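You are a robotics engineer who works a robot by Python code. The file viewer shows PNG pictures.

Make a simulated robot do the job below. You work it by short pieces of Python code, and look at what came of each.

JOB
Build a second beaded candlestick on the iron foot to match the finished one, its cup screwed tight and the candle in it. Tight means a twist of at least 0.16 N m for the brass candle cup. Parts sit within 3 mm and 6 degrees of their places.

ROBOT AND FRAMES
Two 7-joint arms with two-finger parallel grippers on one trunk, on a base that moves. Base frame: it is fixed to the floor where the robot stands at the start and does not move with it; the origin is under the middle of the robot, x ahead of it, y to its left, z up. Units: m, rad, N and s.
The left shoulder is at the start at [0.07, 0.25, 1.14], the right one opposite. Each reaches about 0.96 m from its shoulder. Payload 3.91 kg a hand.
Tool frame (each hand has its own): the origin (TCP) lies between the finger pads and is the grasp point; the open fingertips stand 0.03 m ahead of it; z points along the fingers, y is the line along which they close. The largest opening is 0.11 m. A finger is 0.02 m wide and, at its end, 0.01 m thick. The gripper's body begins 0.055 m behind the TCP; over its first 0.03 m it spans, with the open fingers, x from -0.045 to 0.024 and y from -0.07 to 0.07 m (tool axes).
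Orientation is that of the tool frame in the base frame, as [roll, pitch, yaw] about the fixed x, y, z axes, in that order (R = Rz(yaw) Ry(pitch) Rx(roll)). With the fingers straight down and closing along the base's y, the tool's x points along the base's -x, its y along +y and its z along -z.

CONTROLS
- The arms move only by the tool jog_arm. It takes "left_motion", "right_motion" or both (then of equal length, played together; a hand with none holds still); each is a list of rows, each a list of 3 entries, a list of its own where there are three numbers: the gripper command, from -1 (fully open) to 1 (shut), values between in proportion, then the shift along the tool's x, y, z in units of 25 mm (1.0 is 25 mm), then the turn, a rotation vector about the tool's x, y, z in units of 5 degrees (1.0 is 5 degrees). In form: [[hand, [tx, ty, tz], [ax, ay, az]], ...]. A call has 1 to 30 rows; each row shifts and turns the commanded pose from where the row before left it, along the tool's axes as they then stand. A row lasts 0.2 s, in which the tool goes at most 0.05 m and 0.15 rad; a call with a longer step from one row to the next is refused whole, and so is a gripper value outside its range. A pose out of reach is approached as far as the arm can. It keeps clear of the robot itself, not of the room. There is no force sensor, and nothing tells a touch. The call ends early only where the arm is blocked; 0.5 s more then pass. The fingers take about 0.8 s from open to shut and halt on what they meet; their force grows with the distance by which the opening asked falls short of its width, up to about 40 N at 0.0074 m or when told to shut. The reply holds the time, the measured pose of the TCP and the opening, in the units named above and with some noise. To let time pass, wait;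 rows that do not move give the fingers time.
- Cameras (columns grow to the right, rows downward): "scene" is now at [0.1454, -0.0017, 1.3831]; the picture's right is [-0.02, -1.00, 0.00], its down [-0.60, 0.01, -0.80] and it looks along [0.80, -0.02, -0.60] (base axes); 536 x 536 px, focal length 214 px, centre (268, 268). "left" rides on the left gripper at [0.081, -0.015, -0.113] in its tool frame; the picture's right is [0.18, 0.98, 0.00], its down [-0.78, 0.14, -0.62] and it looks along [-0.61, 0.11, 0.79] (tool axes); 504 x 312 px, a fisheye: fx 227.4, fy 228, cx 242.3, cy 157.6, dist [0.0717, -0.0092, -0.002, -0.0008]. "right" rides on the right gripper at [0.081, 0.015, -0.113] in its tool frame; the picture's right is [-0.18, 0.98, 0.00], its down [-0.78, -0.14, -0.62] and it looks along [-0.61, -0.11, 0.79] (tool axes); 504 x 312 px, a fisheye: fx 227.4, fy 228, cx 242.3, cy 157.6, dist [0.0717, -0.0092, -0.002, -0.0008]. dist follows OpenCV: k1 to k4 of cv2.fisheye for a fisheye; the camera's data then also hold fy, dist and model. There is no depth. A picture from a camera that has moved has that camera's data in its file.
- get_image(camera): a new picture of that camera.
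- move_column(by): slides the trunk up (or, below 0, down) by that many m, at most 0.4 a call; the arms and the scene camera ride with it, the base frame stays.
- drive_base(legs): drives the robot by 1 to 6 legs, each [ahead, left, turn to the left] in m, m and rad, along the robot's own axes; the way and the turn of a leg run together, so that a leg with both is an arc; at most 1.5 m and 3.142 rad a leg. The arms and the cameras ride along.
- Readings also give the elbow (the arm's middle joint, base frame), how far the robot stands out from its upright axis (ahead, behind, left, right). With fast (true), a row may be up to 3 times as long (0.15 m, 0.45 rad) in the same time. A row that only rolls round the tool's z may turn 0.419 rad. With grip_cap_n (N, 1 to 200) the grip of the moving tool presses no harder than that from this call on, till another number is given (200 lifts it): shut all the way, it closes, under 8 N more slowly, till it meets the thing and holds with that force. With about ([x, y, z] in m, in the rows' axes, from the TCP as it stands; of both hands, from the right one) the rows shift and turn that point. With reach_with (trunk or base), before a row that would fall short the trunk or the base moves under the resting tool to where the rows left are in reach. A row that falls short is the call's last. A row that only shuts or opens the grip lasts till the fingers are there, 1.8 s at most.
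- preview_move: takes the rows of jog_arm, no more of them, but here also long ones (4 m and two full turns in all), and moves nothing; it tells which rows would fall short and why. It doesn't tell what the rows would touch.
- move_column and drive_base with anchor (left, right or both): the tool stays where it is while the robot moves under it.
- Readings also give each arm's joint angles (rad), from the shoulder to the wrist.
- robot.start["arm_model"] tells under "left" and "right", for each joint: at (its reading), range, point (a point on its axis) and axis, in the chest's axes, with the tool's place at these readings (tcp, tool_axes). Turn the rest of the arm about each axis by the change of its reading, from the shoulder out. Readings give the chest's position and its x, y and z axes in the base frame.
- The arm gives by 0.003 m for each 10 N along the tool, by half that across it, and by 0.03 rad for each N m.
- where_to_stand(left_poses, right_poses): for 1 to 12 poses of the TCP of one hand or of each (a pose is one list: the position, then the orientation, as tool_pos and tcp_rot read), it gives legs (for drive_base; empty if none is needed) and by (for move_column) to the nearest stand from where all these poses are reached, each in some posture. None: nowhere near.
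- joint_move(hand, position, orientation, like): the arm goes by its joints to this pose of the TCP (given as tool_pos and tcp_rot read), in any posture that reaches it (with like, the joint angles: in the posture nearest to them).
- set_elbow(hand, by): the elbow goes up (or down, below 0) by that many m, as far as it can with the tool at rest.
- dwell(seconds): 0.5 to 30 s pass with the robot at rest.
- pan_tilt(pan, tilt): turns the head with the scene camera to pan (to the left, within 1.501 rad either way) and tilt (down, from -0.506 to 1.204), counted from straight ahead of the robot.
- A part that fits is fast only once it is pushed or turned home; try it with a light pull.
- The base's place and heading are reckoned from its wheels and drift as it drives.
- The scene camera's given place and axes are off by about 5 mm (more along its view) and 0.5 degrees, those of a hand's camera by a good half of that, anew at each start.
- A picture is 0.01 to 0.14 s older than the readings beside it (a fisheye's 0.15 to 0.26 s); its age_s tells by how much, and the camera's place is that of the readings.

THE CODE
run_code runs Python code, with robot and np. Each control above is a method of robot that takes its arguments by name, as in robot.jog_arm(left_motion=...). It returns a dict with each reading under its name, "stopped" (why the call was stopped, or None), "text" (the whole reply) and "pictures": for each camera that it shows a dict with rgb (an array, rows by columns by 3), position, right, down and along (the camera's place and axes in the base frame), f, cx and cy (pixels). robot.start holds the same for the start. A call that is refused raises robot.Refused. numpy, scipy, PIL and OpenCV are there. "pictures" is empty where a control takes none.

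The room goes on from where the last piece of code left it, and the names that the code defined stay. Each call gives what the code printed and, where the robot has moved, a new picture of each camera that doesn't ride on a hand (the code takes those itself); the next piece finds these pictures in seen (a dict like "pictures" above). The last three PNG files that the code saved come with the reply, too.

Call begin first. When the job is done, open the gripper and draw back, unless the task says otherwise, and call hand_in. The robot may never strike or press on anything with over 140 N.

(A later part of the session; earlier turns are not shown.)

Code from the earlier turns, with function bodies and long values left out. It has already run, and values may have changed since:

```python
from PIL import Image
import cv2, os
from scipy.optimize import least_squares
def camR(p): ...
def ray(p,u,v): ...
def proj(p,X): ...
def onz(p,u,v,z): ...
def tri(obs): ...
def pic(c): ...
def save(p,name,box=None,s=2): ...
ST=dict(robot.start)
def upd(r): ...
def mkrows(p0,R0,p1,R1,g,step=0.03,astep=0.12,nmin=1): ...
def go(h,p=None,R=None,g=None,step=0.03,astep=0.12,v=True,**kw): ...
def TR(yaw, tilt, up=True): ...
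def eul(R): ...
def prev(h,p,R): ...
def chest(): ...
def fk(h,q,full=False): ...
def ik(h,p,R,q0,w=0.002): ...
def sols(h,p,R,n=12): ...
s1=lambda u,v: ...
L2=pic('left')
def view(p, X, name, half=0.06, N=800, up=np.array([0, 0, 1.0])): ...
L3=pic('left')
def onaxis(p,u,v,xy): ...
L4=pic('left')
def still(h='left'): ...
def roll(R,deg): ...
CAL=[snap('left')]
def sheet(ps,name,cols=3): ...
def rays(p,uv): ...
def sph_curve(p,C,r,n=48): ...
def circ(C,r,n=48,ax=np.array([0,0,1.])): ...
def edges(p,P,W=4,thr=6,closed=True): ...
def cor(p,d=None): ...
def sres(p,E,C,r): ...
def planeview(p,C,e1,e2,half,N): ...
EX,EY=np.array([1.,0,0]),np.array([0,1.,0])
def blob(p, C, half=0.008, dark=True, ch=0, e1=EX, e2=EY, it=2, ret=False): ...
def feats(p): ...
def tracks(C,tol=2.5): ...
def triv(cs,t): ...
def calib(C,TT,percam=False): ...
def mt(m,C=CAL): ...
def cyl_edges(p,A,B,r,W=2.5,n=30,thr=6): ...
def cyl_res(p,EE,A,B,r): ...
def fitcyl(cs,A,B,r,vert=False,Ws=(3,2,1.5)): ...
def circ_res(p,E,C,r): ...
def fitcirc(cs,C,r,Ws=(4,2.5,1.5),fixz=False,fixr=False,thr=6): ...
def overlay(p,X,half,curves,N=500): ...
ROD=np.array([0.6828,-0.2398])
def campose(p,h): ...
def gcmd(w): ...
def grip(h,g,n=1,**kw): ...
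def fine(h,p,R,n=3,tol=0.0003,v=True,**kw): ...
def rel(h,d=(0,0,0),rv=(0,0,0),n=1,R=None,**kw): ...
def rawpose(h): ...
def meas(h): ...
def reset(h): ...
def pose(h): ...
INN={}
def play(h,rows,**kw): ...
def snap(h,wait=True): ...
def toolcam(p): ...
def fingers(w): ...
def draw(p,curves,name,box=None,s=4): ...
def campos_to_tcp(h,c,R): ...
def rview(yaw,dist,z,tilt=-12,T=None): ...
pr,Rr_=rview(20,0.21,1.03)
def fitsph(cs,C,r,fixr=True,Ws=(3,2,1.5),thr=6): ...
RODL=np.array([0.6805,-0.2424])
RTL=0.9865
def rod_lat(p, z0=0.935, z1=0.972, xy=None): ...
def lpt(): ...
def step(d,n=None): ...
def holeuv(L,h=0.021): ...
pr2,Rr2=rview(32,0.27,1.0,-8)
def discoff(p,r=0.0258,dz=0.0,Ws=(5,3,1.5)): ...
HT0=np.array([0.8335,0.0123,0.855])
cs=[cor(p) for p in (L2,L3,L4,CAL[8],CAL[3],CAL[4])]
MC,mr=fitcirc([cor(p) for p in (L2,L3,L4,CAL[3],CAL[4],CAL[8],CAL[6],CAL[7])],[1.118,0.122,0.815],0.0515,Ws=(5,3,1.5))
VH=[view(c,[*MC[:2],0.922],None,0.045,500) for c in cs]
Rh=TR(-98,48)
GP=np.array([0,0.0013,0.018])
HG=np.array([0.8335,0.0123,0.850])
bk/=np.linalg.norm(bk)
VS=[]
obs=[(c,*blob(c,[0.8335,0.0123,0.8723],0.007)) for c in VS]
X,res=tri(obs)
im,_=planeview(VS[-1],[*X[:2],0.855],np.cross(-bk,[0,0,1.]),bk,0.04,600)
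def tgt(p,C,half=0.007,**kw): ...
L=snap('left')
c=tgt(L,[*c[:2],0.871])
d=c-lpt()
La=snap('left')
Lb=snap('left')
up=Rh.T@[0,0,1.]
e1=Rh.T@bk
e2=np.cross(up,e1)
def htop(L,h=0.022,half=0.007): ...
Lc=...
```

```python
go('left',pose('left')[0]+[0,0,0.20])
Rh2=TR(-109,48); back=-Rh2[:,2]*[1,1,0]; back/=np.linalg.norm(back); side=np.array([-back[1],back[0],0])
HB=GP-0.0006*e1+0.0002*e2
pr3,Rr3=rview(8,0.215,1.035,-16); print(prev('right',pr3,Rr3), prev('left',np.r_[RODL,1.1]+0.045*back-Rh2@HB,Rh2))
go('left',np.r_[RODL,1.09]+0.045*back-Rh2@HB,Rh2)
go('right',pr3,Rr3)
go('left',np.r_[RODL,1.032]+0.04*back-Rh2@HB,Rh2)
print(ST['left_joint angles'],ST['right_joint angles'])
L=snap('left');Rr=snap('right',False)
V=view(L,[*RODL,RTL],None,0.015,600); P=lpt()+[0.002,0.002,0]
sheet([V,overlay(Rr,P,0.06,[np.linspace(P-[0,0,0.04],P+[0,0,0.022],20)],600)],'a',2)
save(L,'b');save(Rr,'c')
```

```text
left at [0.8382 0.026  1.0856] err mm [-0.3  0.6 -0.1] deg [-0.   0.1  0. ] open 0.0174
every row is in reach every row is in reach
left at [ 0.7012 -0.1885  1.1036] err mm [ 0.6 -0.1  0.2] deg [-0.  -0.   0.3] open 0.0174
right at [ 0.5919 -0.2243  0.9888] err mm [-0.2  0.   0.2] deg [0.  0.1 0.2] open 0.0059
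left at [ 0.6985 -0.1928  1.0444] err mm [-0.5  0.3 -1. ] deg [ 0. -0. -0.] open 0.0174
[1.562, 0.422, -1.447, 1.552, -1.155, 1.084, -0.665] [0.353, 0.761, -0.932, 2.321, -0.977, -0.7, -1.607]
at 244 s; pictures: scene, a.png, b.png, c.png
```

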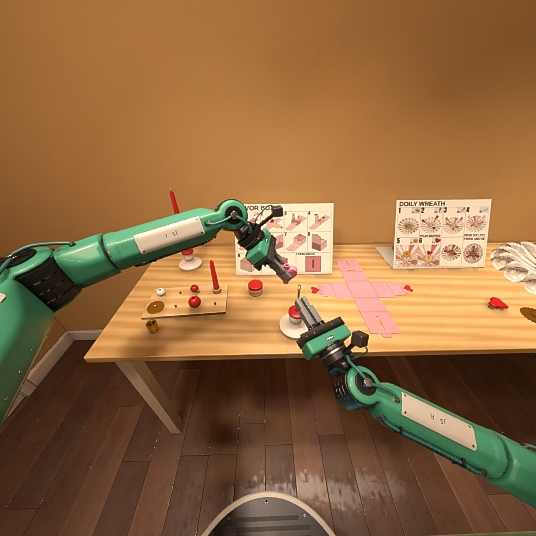

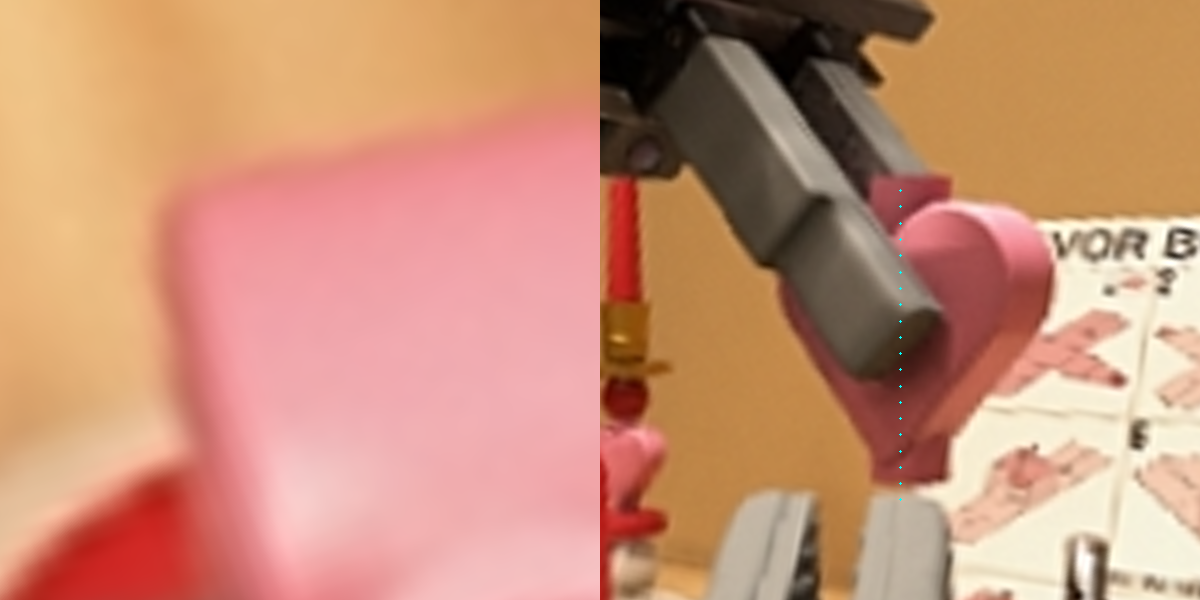

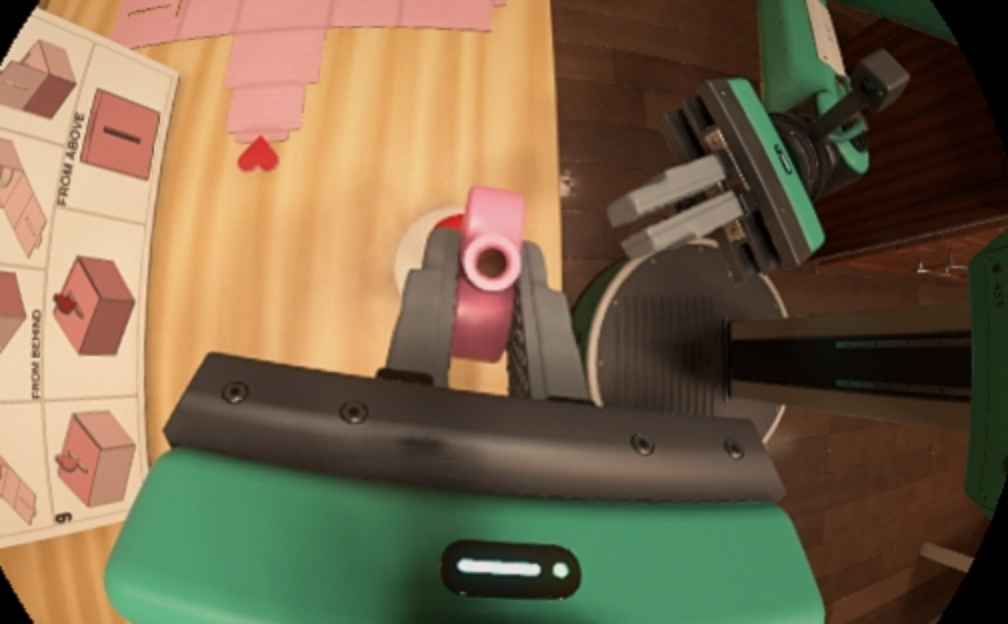

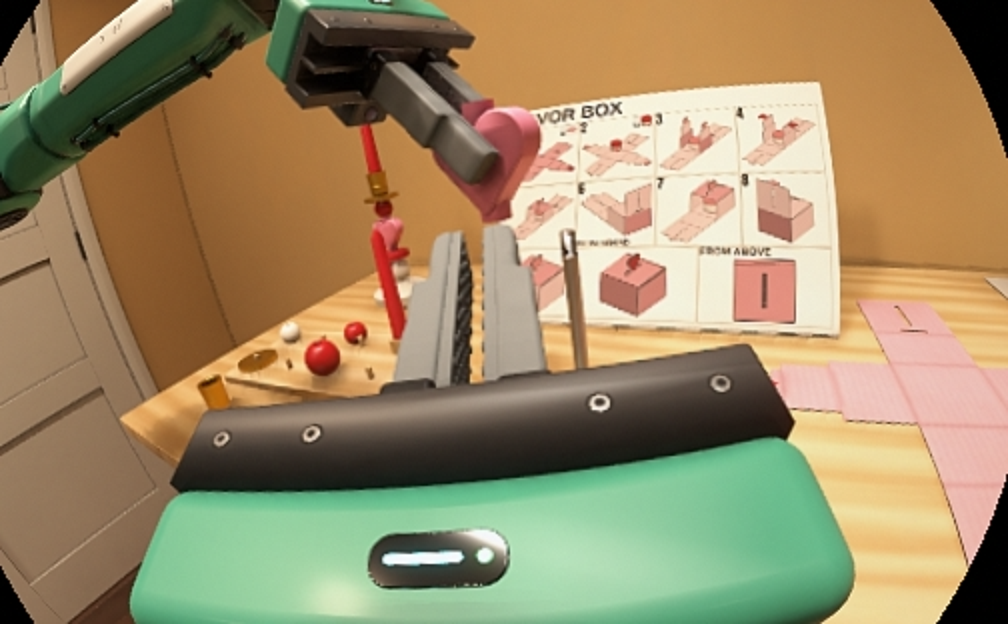

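```python
step(0.02*back+0.008*side,4)
L=snap('left'); V=view(L,[*RODL,RTL],None,0.015,600); Pl=lpt()
sheet([V,draw(L,[],None,(195,60,295,160),6)],'a',2)
print(htop(L,0.022),htop(L,0.024))
```

```text
[-0.52  0.34  8.88] [-0.12  0.1   8.74]
at 245 s; pictures: scene, a.png
```

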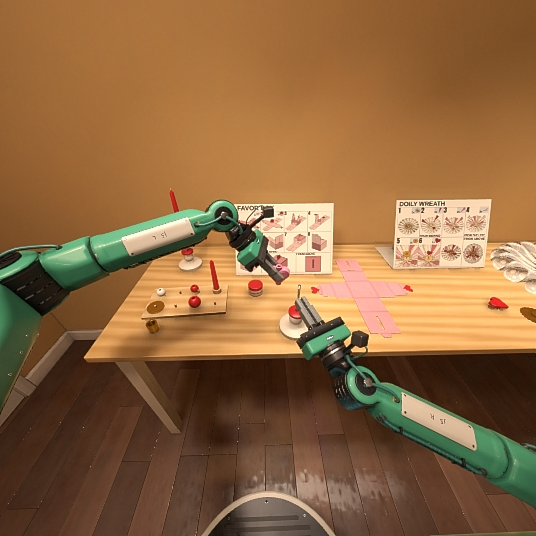

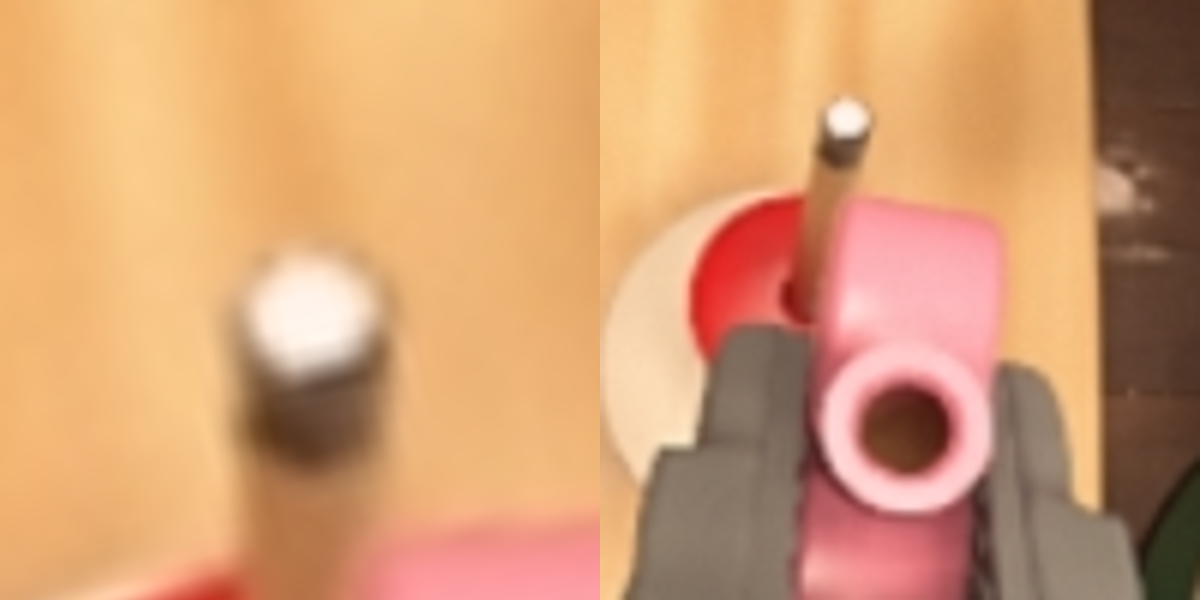

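```python
HB=GP-0.0002*e1+0.0001*e2
tip=onz(V,312,313,RTL); print(tip,lpt())
d=tip-lpt(); d[2]=-0.003; step(d,6)
L=snap('left');Rr=snap('right',False)
xy,r_,lt=rod_lat(Rr,0.94,0.97); print(xy,r_,lt)
VR=overlay(Rr,[*xy,1.015],0.045,[np.linspace([*xy,0.97],[*xy,1.06],30)],900);save(VR,'a',None,1)
save(L,'b',(195,80,295,180),6)
```

```text
[ 0.6802 -0.2415  0.9865] [ 0.6924 -0.1824  1.0309]
[ 0.683  -0.2411] 0.0037334390736950213 [-0.1503  0.9886]
at 247 s; pictures: scene, a.png, b.png
```

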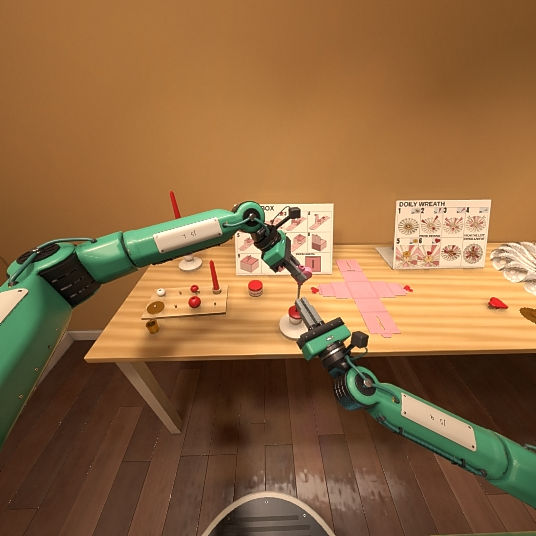

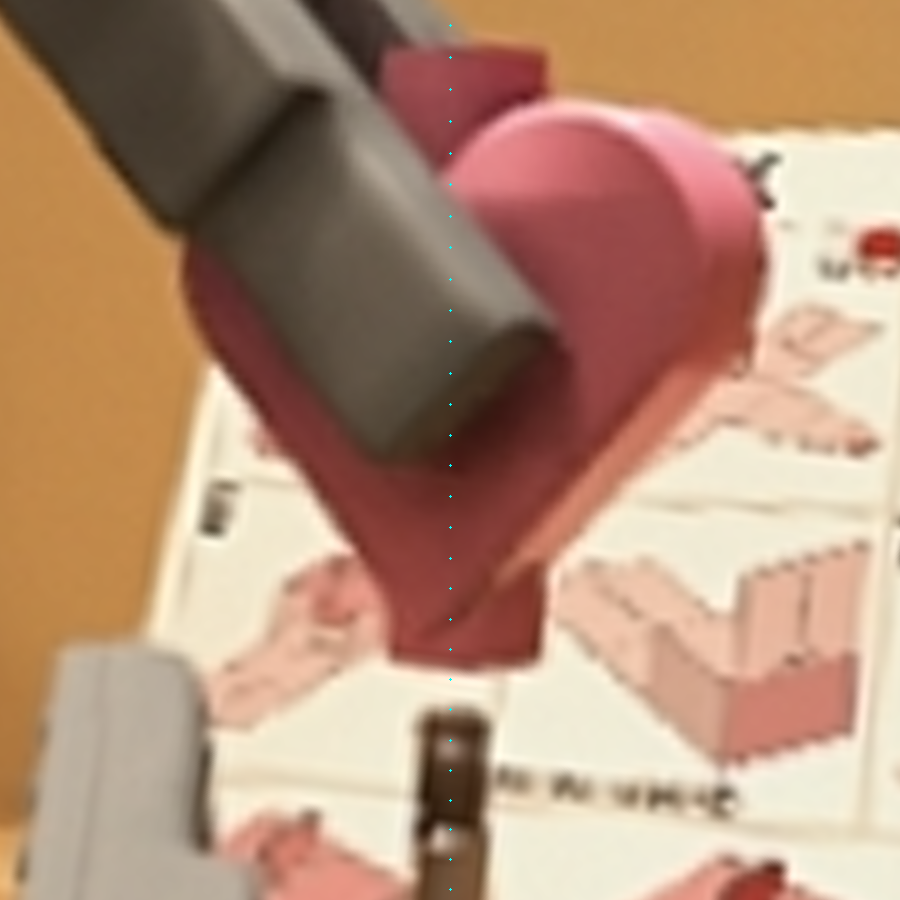

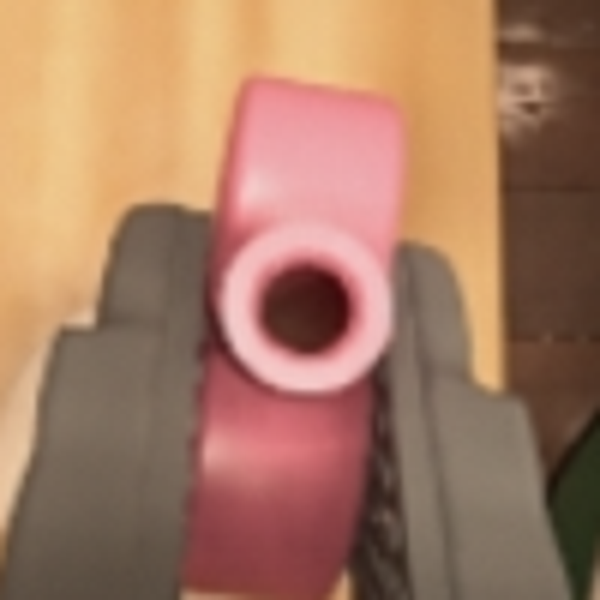

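```python
step(0.0016*back+[0,0,-0.001])
Rr=snap('right'); xy,r_,lt=rod_lat(Rr,0.94,0.97)
Va=overlay(Rr,[*xy,0.995],0.02,[np.linspace([*xy,0.97],[*xy,1.06],60)],600)
pr4,Rr4=rview(68,0.215,1.035,-16); pm,Rm4=rview(38,0.235,1.035,-16)
print(prev('right',pr4,Rr4))
go('right',pm,Rm4); go('right',pr4,Rr4)
Rr=snap('right'); xy4,r_,lt4=rod_lat(Rr,0.94,0.97)
Vb=overlay(Rr,[*xy4,0.995],0.02,[np.linspace([*xy4,0.97],[*xy4,1.06],60)],600)
Vc=overlay(Rr,[*xy4,1.02],0.04,[np.linspace([*xy4,0.97],[*xy4,1.06],60)],600)
sheet([Va,Vb,Vc],'a',3); print(xy4,lt4)
```

```text
every row is in reach
right at [ 0.5789 -0.2824  0.9881] err mm [-1.8  1.6 -0.5] deg [ 0.  -0.2 -0.1] open 0.0059
right at [ 0.6258 -0.3107  0.9889] err mm [ 1.7 -0.1  0.3] deg [-0.2  0.   0.1] open 0.0059
[ 0.6824 -0.2397] [-0.9339  0.3577]
at 253 s; pictures: scene, a.png
```

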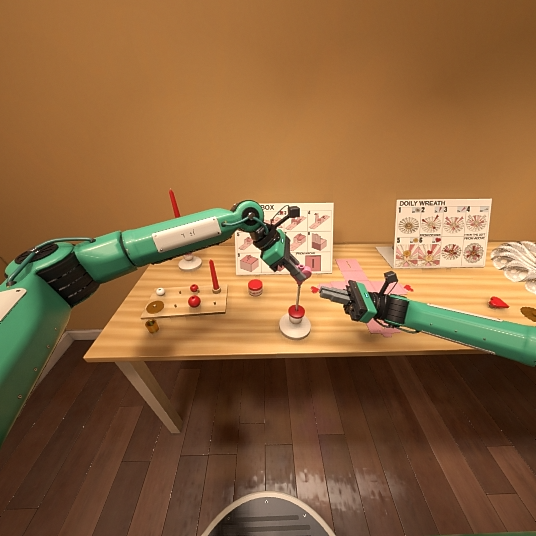

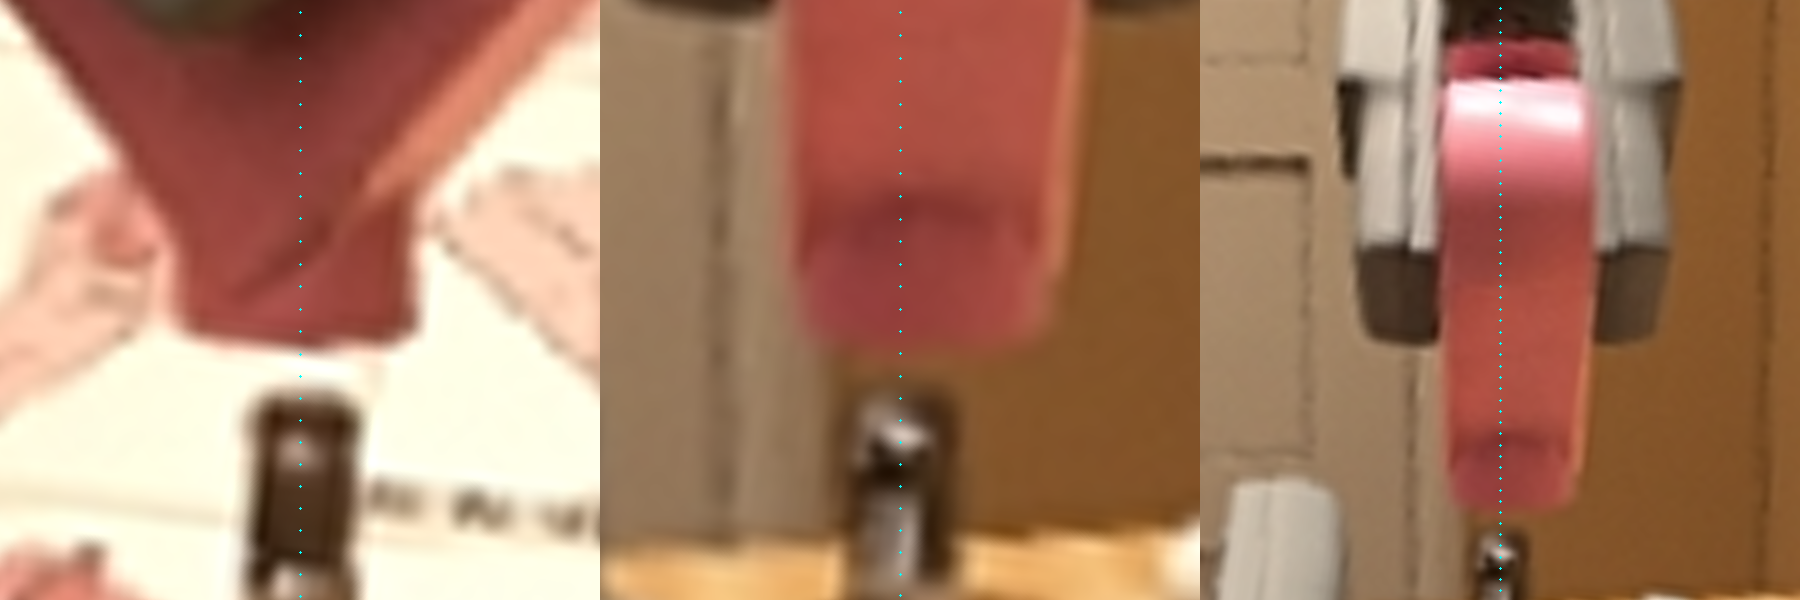

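```python
L0_=snap('left',False)
step([-0.0016,-0.0006,0])
Rr=snap('right'); xy4,r_,lt4=rod_lat(Rr,0.94,0.97); L1_=snap('left',False)
Vb=overlay(Rr,[*xy4,0.995],0.02,[np.linspace([*xy4,0.97],[*xy4,1.06],60)],600)
go('right',pm,Rm4); go('right',pr3,Rr3)
Rr=snap('right'); xy,r_,lt=rod_lat(Rr,0.94,0.97); L2_=snap('left',False)
Va=overlay(Rr,[*xy,0.995],0.02,[np.linspace([*xy,0.97],[*xy,1.06],60)],600)
sheet([Va,Vb],'a',2)
def tshift(a,b,C=(0.85,-0.27,0.80),half=0.06):
    b2=dict(a); b2['rgb']=b['rgb']
    A=planeview(a,C,EX,EY,half,240)[0][...,1].astype(np.float32); B=planeview(b2,C,EX,EY,half,240)[0][...,1].astype(np.float32)
    w=np.eye(2,3,dtype=np.float32); cc,w=cv2.findTransformECC(A,B,w,cv2.MOTION_TRANSLATION)
    return -w[:,2]*2*half/240*1000
for C in [(0.85,-0.11,0.8),(0.78,-0.33,0.8)]: print(tshift(L0_,L1_,C),tshift(L1_,L2_,C))
```

```text
right at [ 0.5799 -0.2843  0.9876] err mm [-0.9 -0.2 -1. ] deg [ 0.3  0.2 -0.2] open 0.0059
right at [ 0.5933 -0.2251  0.989 ] err mm [ 1.3 -0.7  0.4] deg [ 0.1 -0.  -0. ] open 0.0059
[ 0.0281 -0.0599] [ 0.0605 -0.0042]
[-2.2311 -0.8394] [0.1113 0.2831]
at 257 s; pictures: scene, a.png
```

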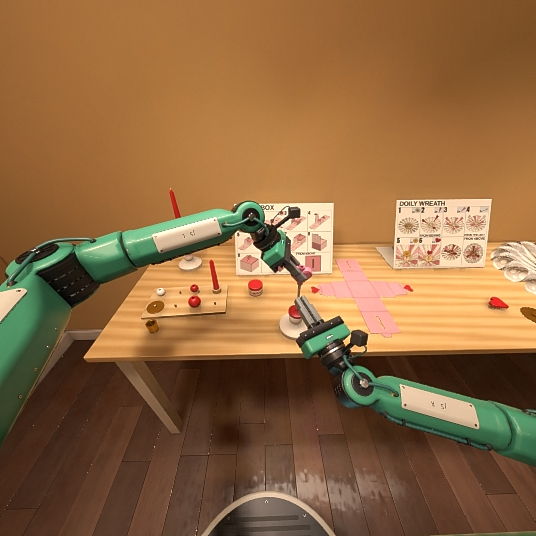

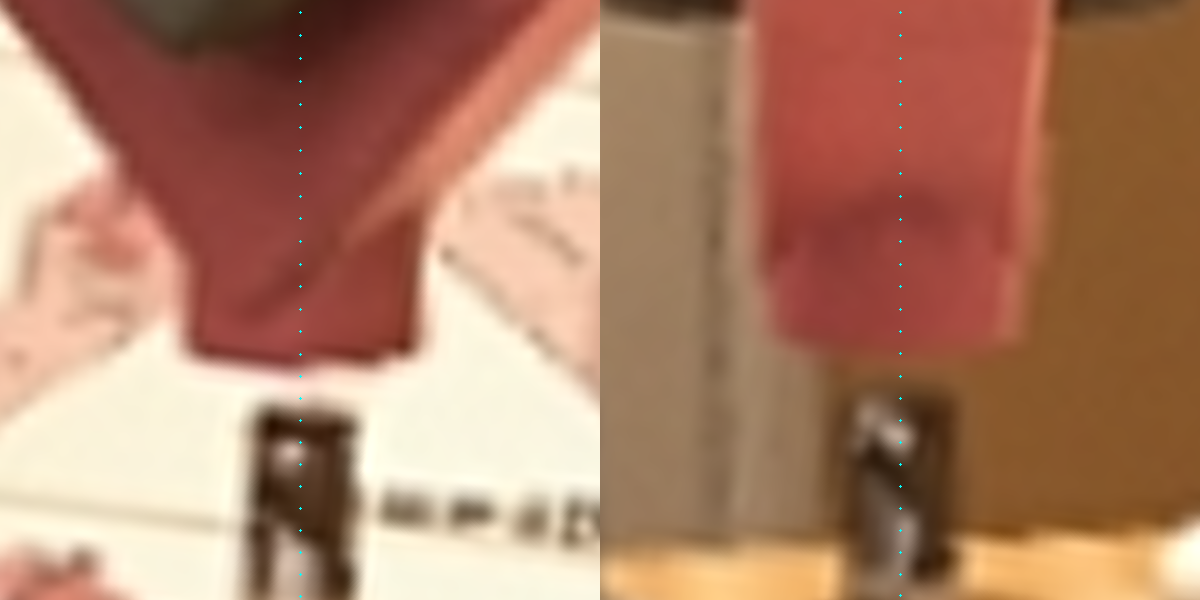

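```python
step([0.0002,0,0])
xy0=xy.copy(); ims=[]
for dz in (0.008,0.012,0.02):
    step([0,0,-dz]); L=snap('left');Rr=snap('right',False)
    xy,r_,_=rod_lat(Rr,0.925,0.945); h=htop(L,0.024)
    print(lpt(),'rod moved',round((xy-xy0)@lt*1000,2),h,INN['left'],ST['left_opening'])
    ims+= [view(Rr,[*xy0,1.0],None,0.06,450),draw(L,[],None,(195,85,285,175),5)]
    if abs((xy-xy0)@lt)>0.0012 or abs(h[0])>1.2 or INN['left'][0][2]>2.2: break
sheet(ims[::2]+ims[1::2],'a',len(ims)//2)
```

```text
[ 0.6795 -0.2413  1.0199] rod moved 0.1 [-0.09  0.07  8.8 ] (array([ 0.7,  1.2, -0.2]), array([ 0.  , -0.02, -0.08])) 0.0174
[ 0.6795 -0.2413  1.0079] rod moved 0.16 [-0.1   0.05  8.84] (array([-0.2,  0.2,  0.1]), array([-0.05, -0.15,  0.05])) 0.0174
[ 0.6795 -0.2412  0.988 ] rod moved -0.02 [-0.45  0.35  8.23] (array([0. , 0.1, 0.8]), array([-0.  , -0.08,  0.02])) 0.0174
at 263 s; pictures: scene, a.png
```

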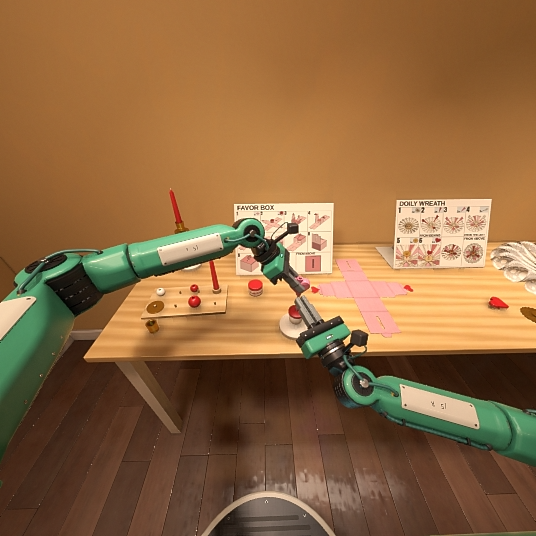

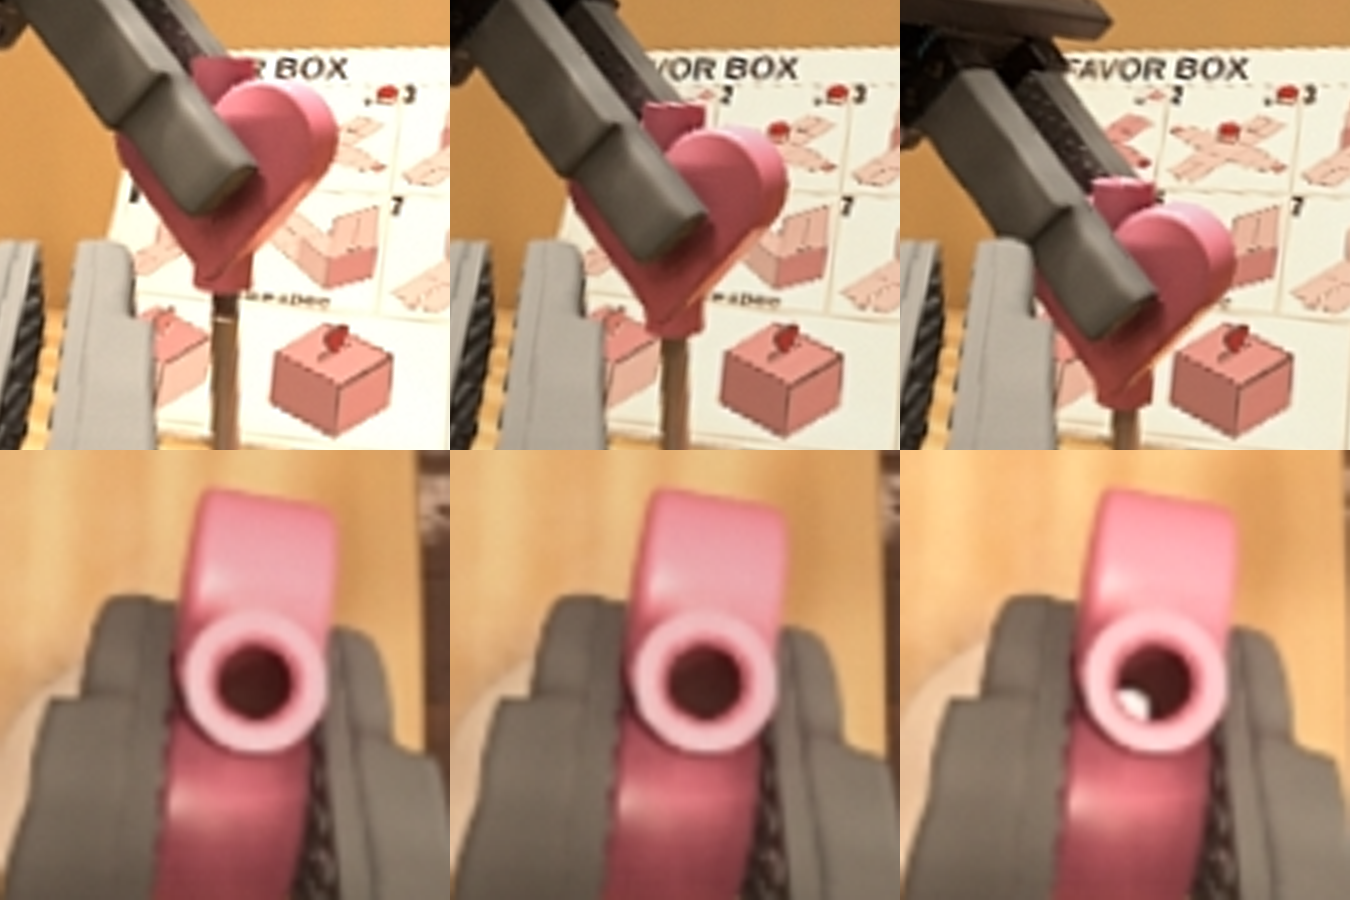

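```python
go('right',pr2,Rr2)
step([0,0,-0.04],8); print(lpt(),INN['left']); Ra=snap('right')
step([0,0,-0.0215],6); print(lpt(),INN['left']); Rb=snap('right')
grip('left',gcmd(0.045))
go('left',pose('left')[0]+0.06*back+[0,0,0.03],step=0.015)
Lc=snap('left')
go('left',pose('left')[0]+0.02*back+[0,0,0.12])
Rc=snap('right')
sheet([view(r_,[*ROD,0.915],None,0.1,500) for r_ in (Ra,Rb,Rc)],'a',3); save(Lc,'b')
```

```text
right at [ 0.5407 -0.2961  0.9363] err mm [-0.2  0.4  0.2] deg [ 0.  -0.2 -0. ] open 0.0059
[ 0.6796 -0.2411  0.9482] (array([0.4, 0.5, 0.6]), array([-0.01,  0.06,  0.1 ]))
[ 0.6797 -0.2411  0.9265] (array([ 0.4,  0.3, -1.1]), array([-0.  ,  0.02,  0.11]))
left opening 0.0455
left at [ 0.7044 -0.1732  0.9698] err mm [-0.2  0.  -0.1] deg [0. 0. 0.] open 0.0455
left at [ 0.7111 -0.1545  1.0903] err mm [ 0.2 -0.2  0.6] deg [0. 0. 0.] open 0.0455
at 273 s; pictures: scene, a.png, b.png
```

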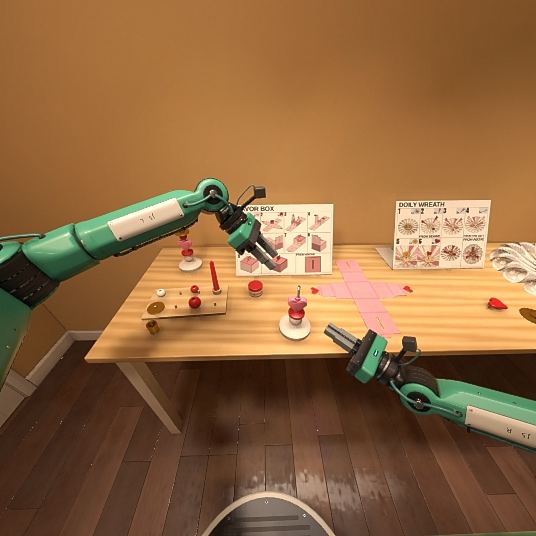

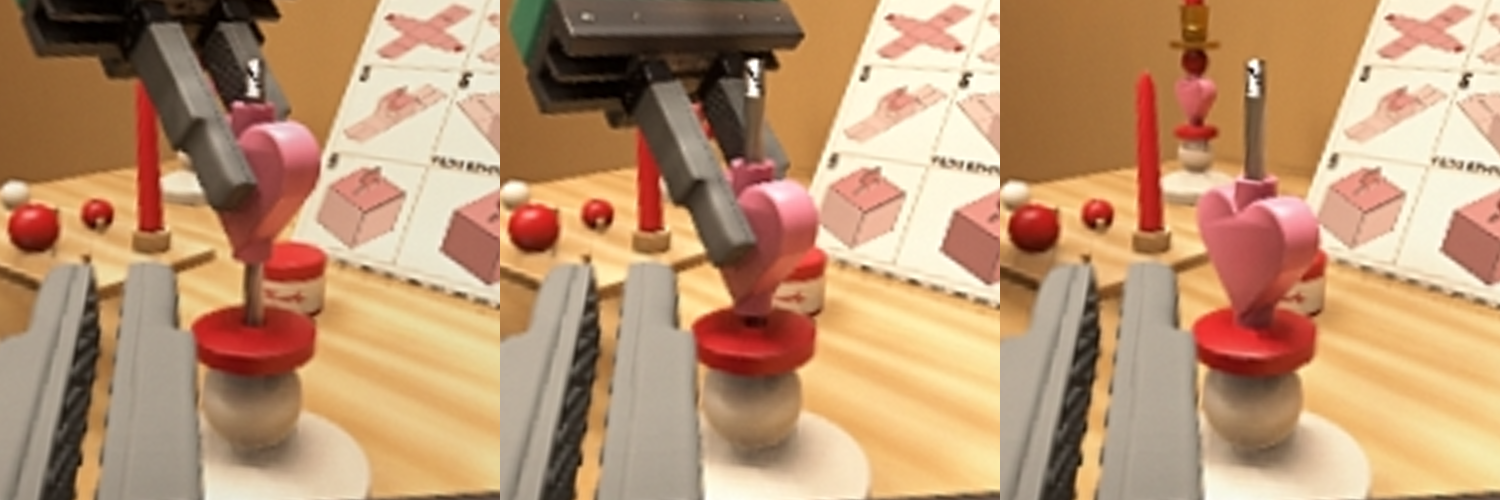

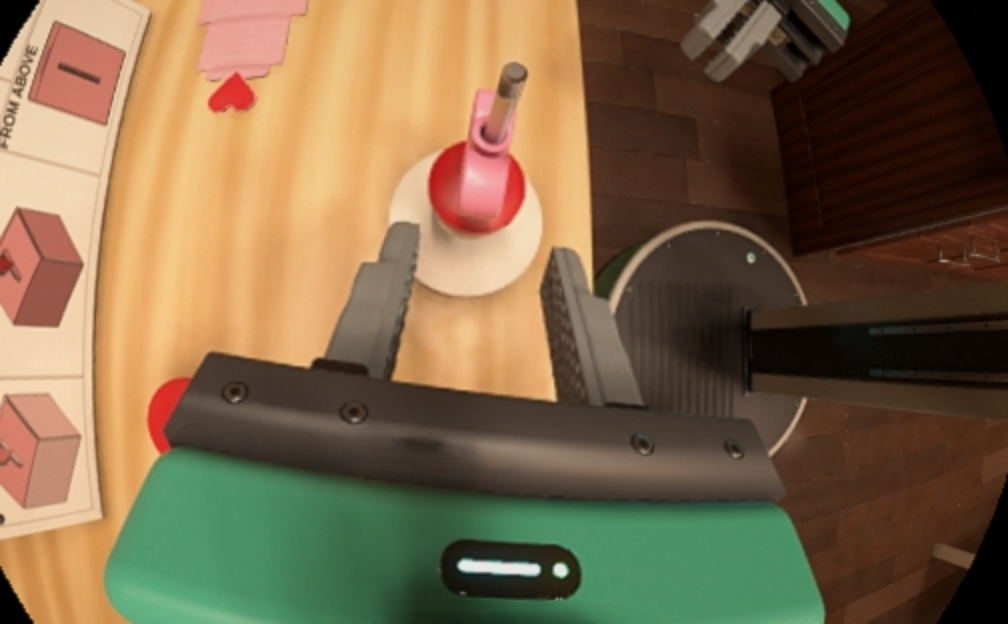

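```python
def setframe(R):
    global up,e1,e2,back,side
    back=-R[:,2]*[1,1,0]; back=back/np.linalg.norm(back); side=np.array([-back[1],back[0],0])
    up=R.T@[0,0,1.]; e1=R.T@back; e2=R.T@side
Rs=TR(-109,60); setframe(Rs); GP=np.array([0,0.0013,0.022]); HB=GP.copy(); SR=np.array([0.9266,0.0881,0.8245])
print(prev('left',SR+[0,0,0.25]-Rs@GP,Rs))
go('left',[0.85,0.11,1.09],TR(-109,56),g=gcmd(0.046))
print(prev('left',SR-Rs@GP,Rs))
go('left',SR+[0,0,0.16]+0.02*back-Rs@GP,Rs)
go('left',SR+[0,0,0.04]-Rs@GP,Rs); print(ST['left_joint angles'])
L=snap('left'); C,_=fitsph([L],SR,0.0153); print(tgt(L,[*SR[:2],0.8385],0.008))
save(L,'a')
```

```text
every row is in reach
left at [0.8508 0.1096 1.0899] err mm [ 0.8 -0.4 -0.1] deg [-0.2  0.2 -0. ] open 0.0455
every row is in reach
left at [0.939  0.1179 1.0035] err mm [ 1.   0.9 -0.1] deg [-0.1 -0.1 -0.1] open 0.0455
left at [0.9314 0.0989 0.883 ] err mm [ 0.   0.8 -0.6] deg [-0.   0.1 -0.1] open 0.0455
[1.401, 0.52, -1.429, 0.738, -1.185, 1.471, -1.541]
sph [0.9266 0.0884 0.8299] 30.6 med 0.1 [71]
[0.9261 0.0888 0.8385]
at 279 s; pictures: scene, a.png
```

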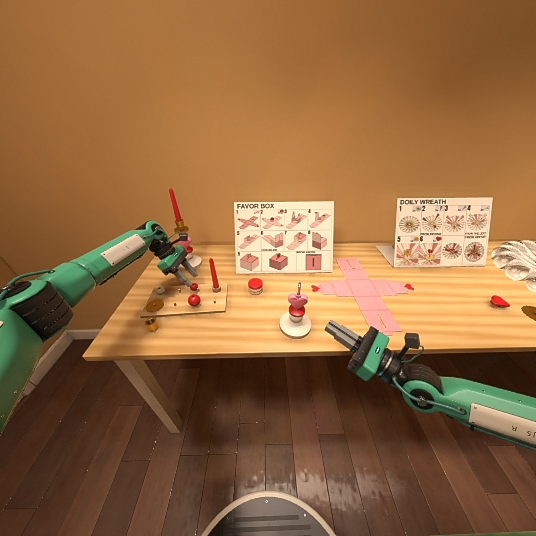

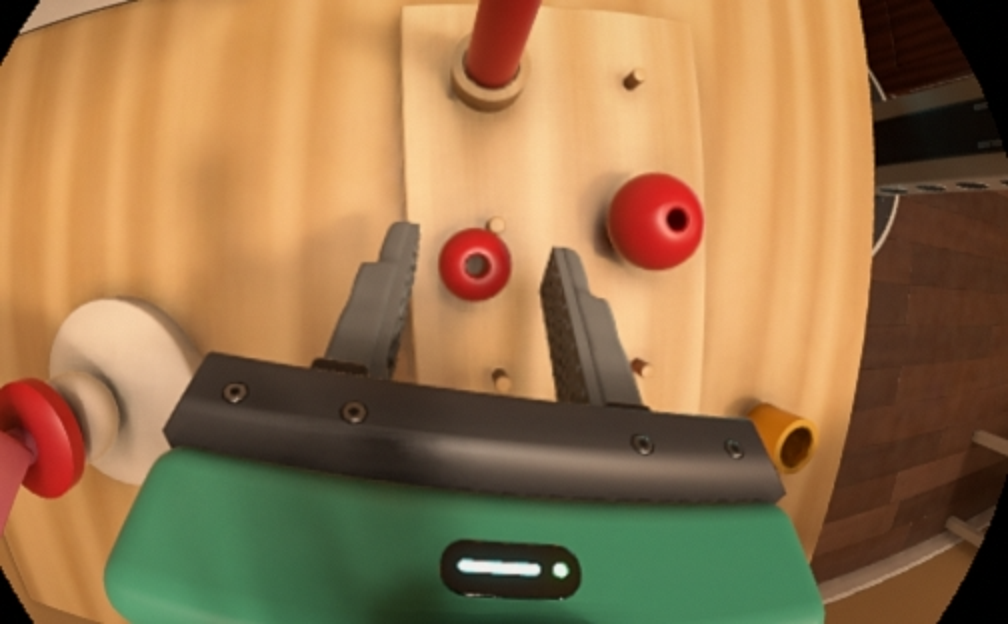

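```python
VS=[L]
for d in [0.045*back+0.02*side+[0,0,0.04],-0.035*side+0.02*back+[0,0,0.04]]:
    go('left',SR+d-Rs@GP,Rs,v=False); VS.append(snap('left'))
C,rs=fitsph(VS,SR,0.0155,False)
go('left',np.r_[C[:2],0.86]-Rs@GP,Rs)
go('left',np.r_[C[:2],max(C[2],0.8235)+0.006]-Rs@GP,Rs,step=0.008)
L=snap('left'); C2,_=fitsph([L],C,rs); print((C2-lpt())*1000)
save(L,'a',(170,70,320,200),6)
```

```text
sph [0.9263 0.0888 0.8228] 31.73 med 0.22 [71, 71, 47]
left at [0.9311 0.0988 0.8792] err mm [-0.  -0.   0.2] deg [0.1 0.  0.1] open 0.0455
left at [0.9307 0.0988 0.8485] err mm [-0.4 -0.  -0.1] deg [0.1 0.  0.1] open 0.0455
sph [0.9271 0.0887 0.822 ] 31.73 med 0.1 [71]
[ 1.1977 -0.1326 -7.4642]
at 286 s; pictures: scene, a.png
```

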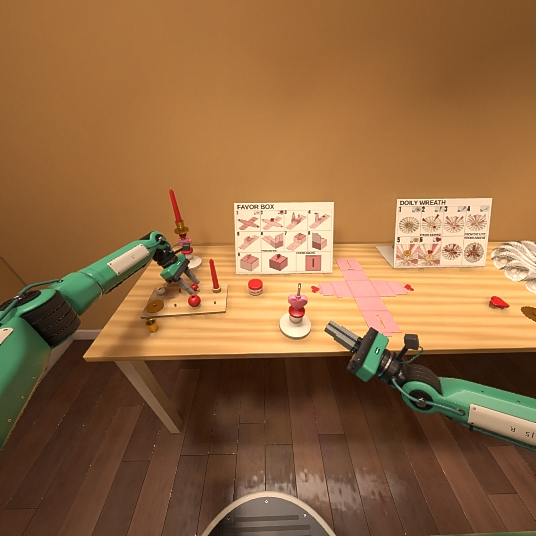

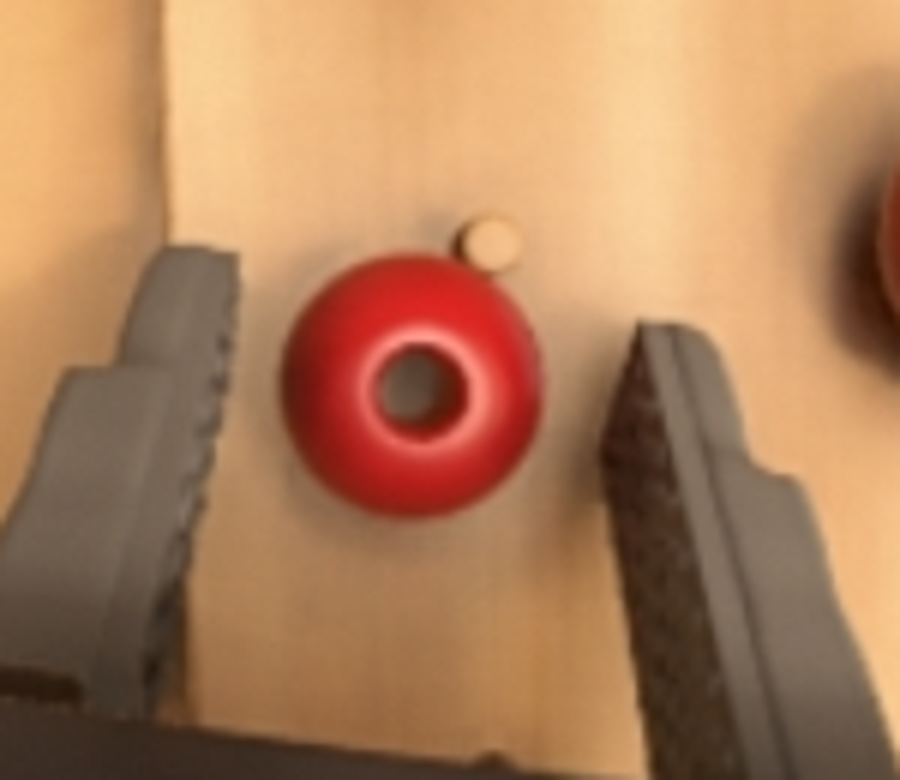

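```python
step([0.0012,-0.0001,-0.006],3); La=snap('left')
def held(L,r=rs):
    import io,contextlib
    with contextlib.redirect_stdout(io.StringIO()): C,_=fitsph([toolcam(L)],GP,r)
    return C
def bso(v): return np.round(np.array([v@e1,v@e2,v@up])*1000,2)
print(bso(held(La)-GP))
grip('left',1,grip_cap_n=15); Lb=snap('left'); print(bso(held(Lb)-GP))
step([0,0,0.03],5); Lc=snap('left'); C=held(Lc); print(bso(C-GP))
for p in (La,Lb,Lc):
    c=held(p); Hc,rh=None,None
    tl=toolcam(p); E=edges(tl,circ(c+up*0.0146,0.005,48,up),2.5)
    d=rays(tl,E)@camR(tl).T; P=tl['position']+d*(((c+up*0.0146-tl['position'])@up)/(d@up))[:,None]
    s=least_squares(lambda x:np.linalg.norm(P-(c+up*0.0146+x[0]*e1+x[1]*e2),axis=1)*1000-x[2]*1000,[0,0,0.005],loss='cauchy',f_scale=0.2,x_scale=.001); print('hole',s.x*1000)
sheet([draw(toolcam(p),[circ(held(p)+up*0.0146,0.005,24,up)],None,(205,95,280,170),6) for p in (La,Lb,Lc)],'a',3)
```

```text
[ 0.86  0.43 -1.4 ]
left opening 0.0298
[ 0.4   0.51 -2.14]
[ 0.44  0.4  -1.62]
hole [-0.0716 -0.0438  5.3529]
hole [ 0.0539 -0.133   5.3843]
hole [-0.0434 -0.0352  5.352 ]
at 293 s; pictures: scene, a.png
```

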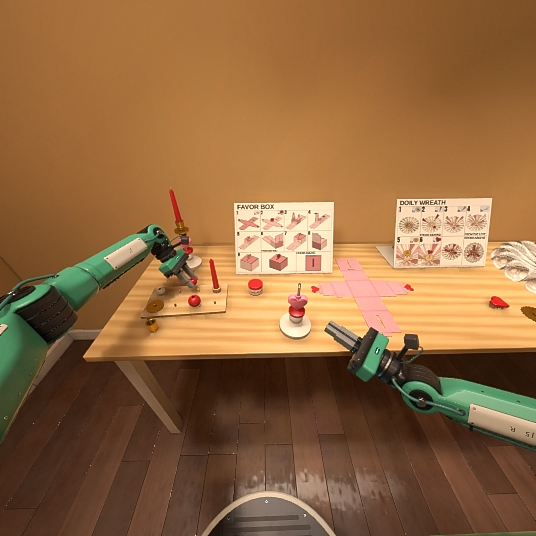

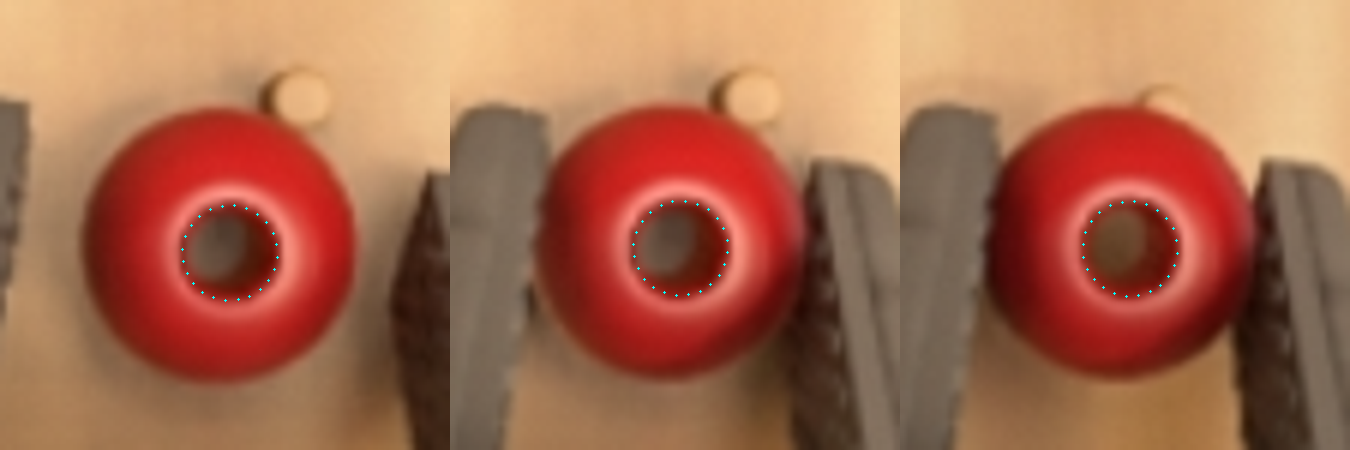

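```python
HB=held(Lc)+up*0.001
go('left',pose('left')[0]+[0,0,0.19])
go('left',np.r_[RODL,1.06]+0.04*back-Rs@HB,Rs)
go('right',pr,Rr_)
go('left',np.r_[RODL,1.008]+0.028*back-Rs@HB,Rs)
L=snap('left');Rr=snap('right',False)
V=view(L,[*RODL,RTL],None,0.015,600)
sheet([V,view(Rr,[*ROD,1.0],None,0.05,600)],'a',2)
```

```text
left at [0.9299 0.0987 1.0634] err mm [-1.4  0.2  0.5] deg [ 0.1 -0.  -0. ] open 0.0298
left at [ 0.6972 -0.1964  1.0802] err mm [-1.4 -1.2  0.6] deg [-0.3 -0.  -0. ] open 0.0298
right at [ 0.5918 -0.2431  0.975 ] err mm [-0.5  0.3  0.4] deg [-0.1  0.2  0. ] open 0.0059
left at [ 0.6957 -0.2064  1.0266] err mm [ 1.   0.1 -1.1] deg [ 0.1 -0.  -0. ] open 0.0298
at 301 s; pictures: scene, a.png
```

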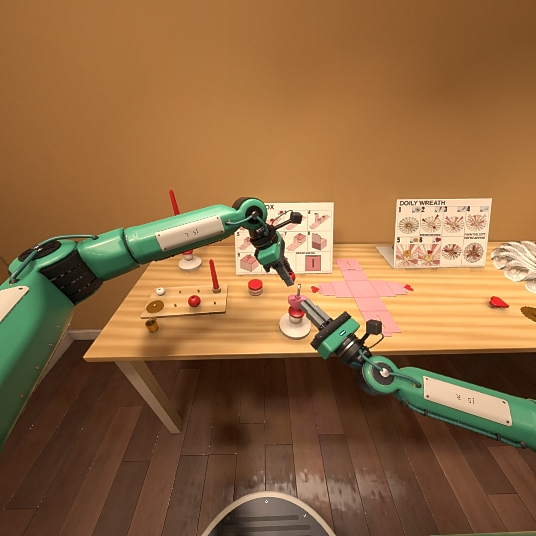

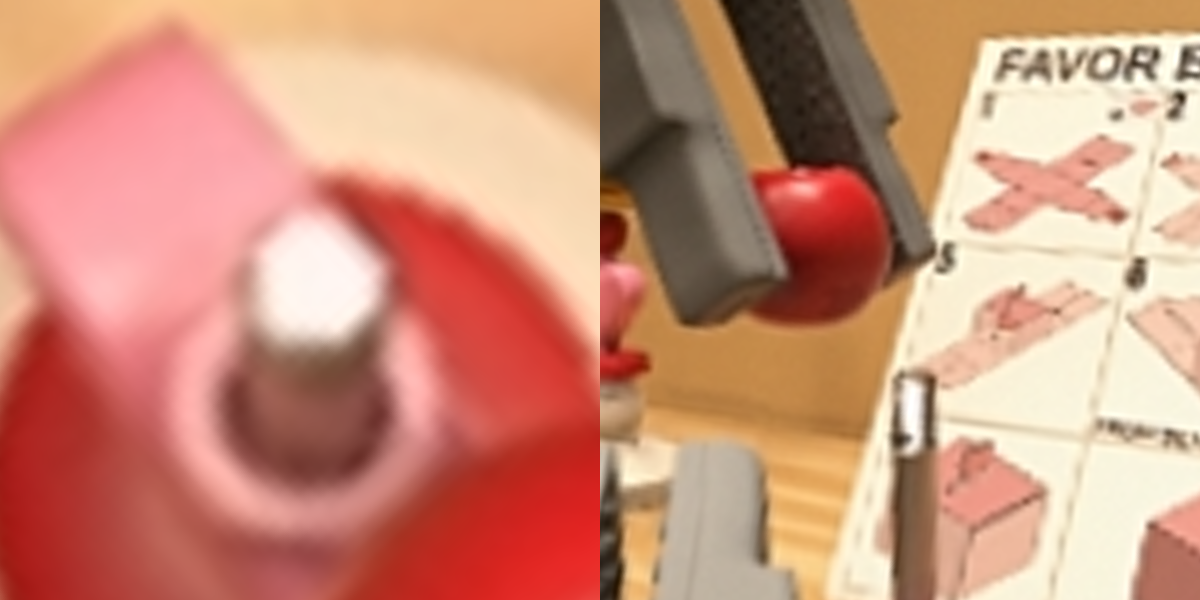

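```python
tip=onz(V,314,278,RTL); print(tip,lpt())
d=tip-lpt(); d[2]=-0.003; step(d,5)
def check(hz,r=0.0053):
    L=snap('left');Rr=snap('right',False); tl=toolcam(L)
    xy,r_,lt=rod_lat(Rr,0.952,0.972)
    tz=RTL-lpt()[2]
    u,v=proj(tl,HB).round().astype(int)
    sheet([draw(tl,[circ(HB+up*hz,r,24,up),circ(HB+up*tz,0.003,16,up)],None,(u-15,v-15,u+15,v+15),20),overlay(Rr,[*xy,0.997],0.03,[np.linspace([*xy,0.97],[*xy,1.04],40)],600)],'a',2)
    return L,Rr,xy,lt
L,Rr,xy,lt=check(0.0146)
Cr,_=fitsph([Rr],np.r_[xy,1.005],0.0155); print((Cr[:2]-xy)@lt*1000)
```

```text
[ 0.6792 -0.2425  0.9865] [ 0.6906 -0.2158  1.0069]
sph [ 0.691  -0.2425  1.0042] 31.0 med 0.28 [48]
-3.1871264570740916
at 303 s; pictures: scene, a.png
```

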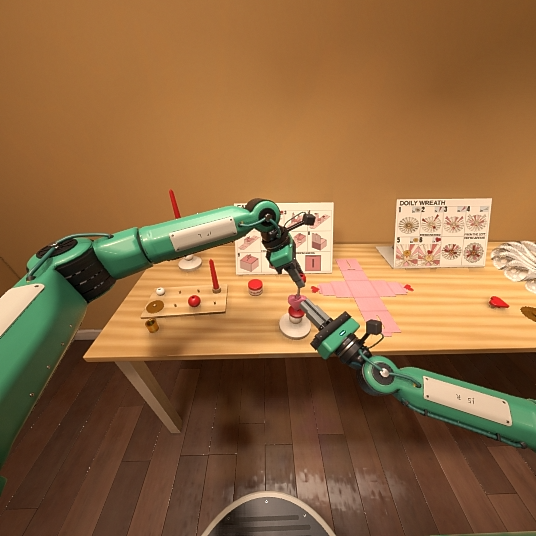

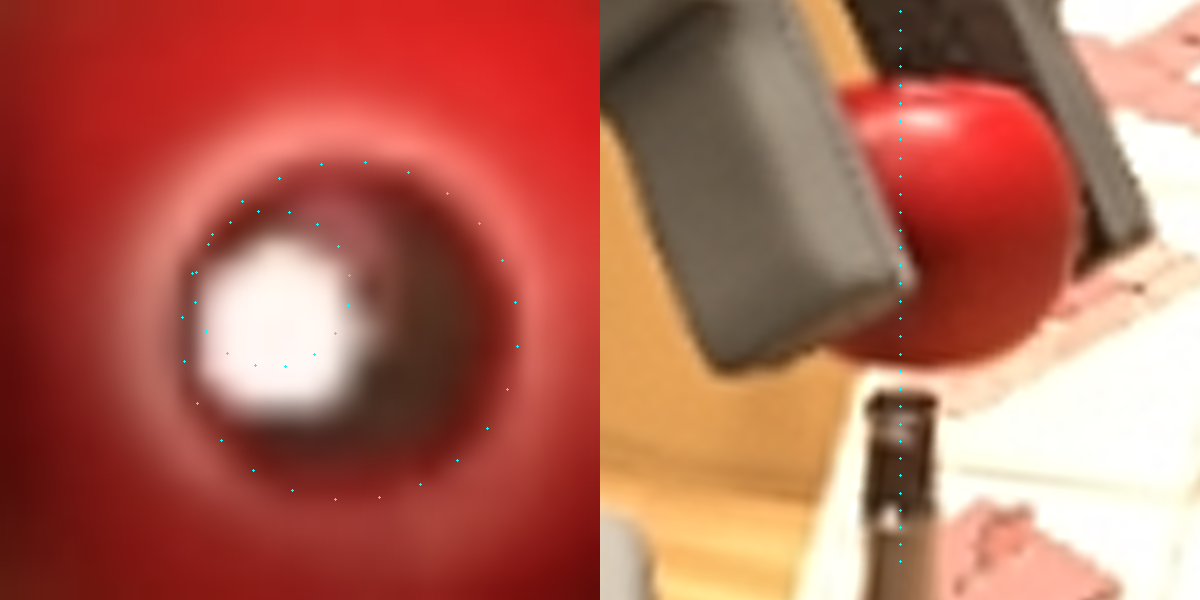

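```python
step(0.0017*back+[0,0,-0.001])
L,Rr,xy,lt=check(0.0146)
```

```text
at 304 s; pictures: scene, a.png
```

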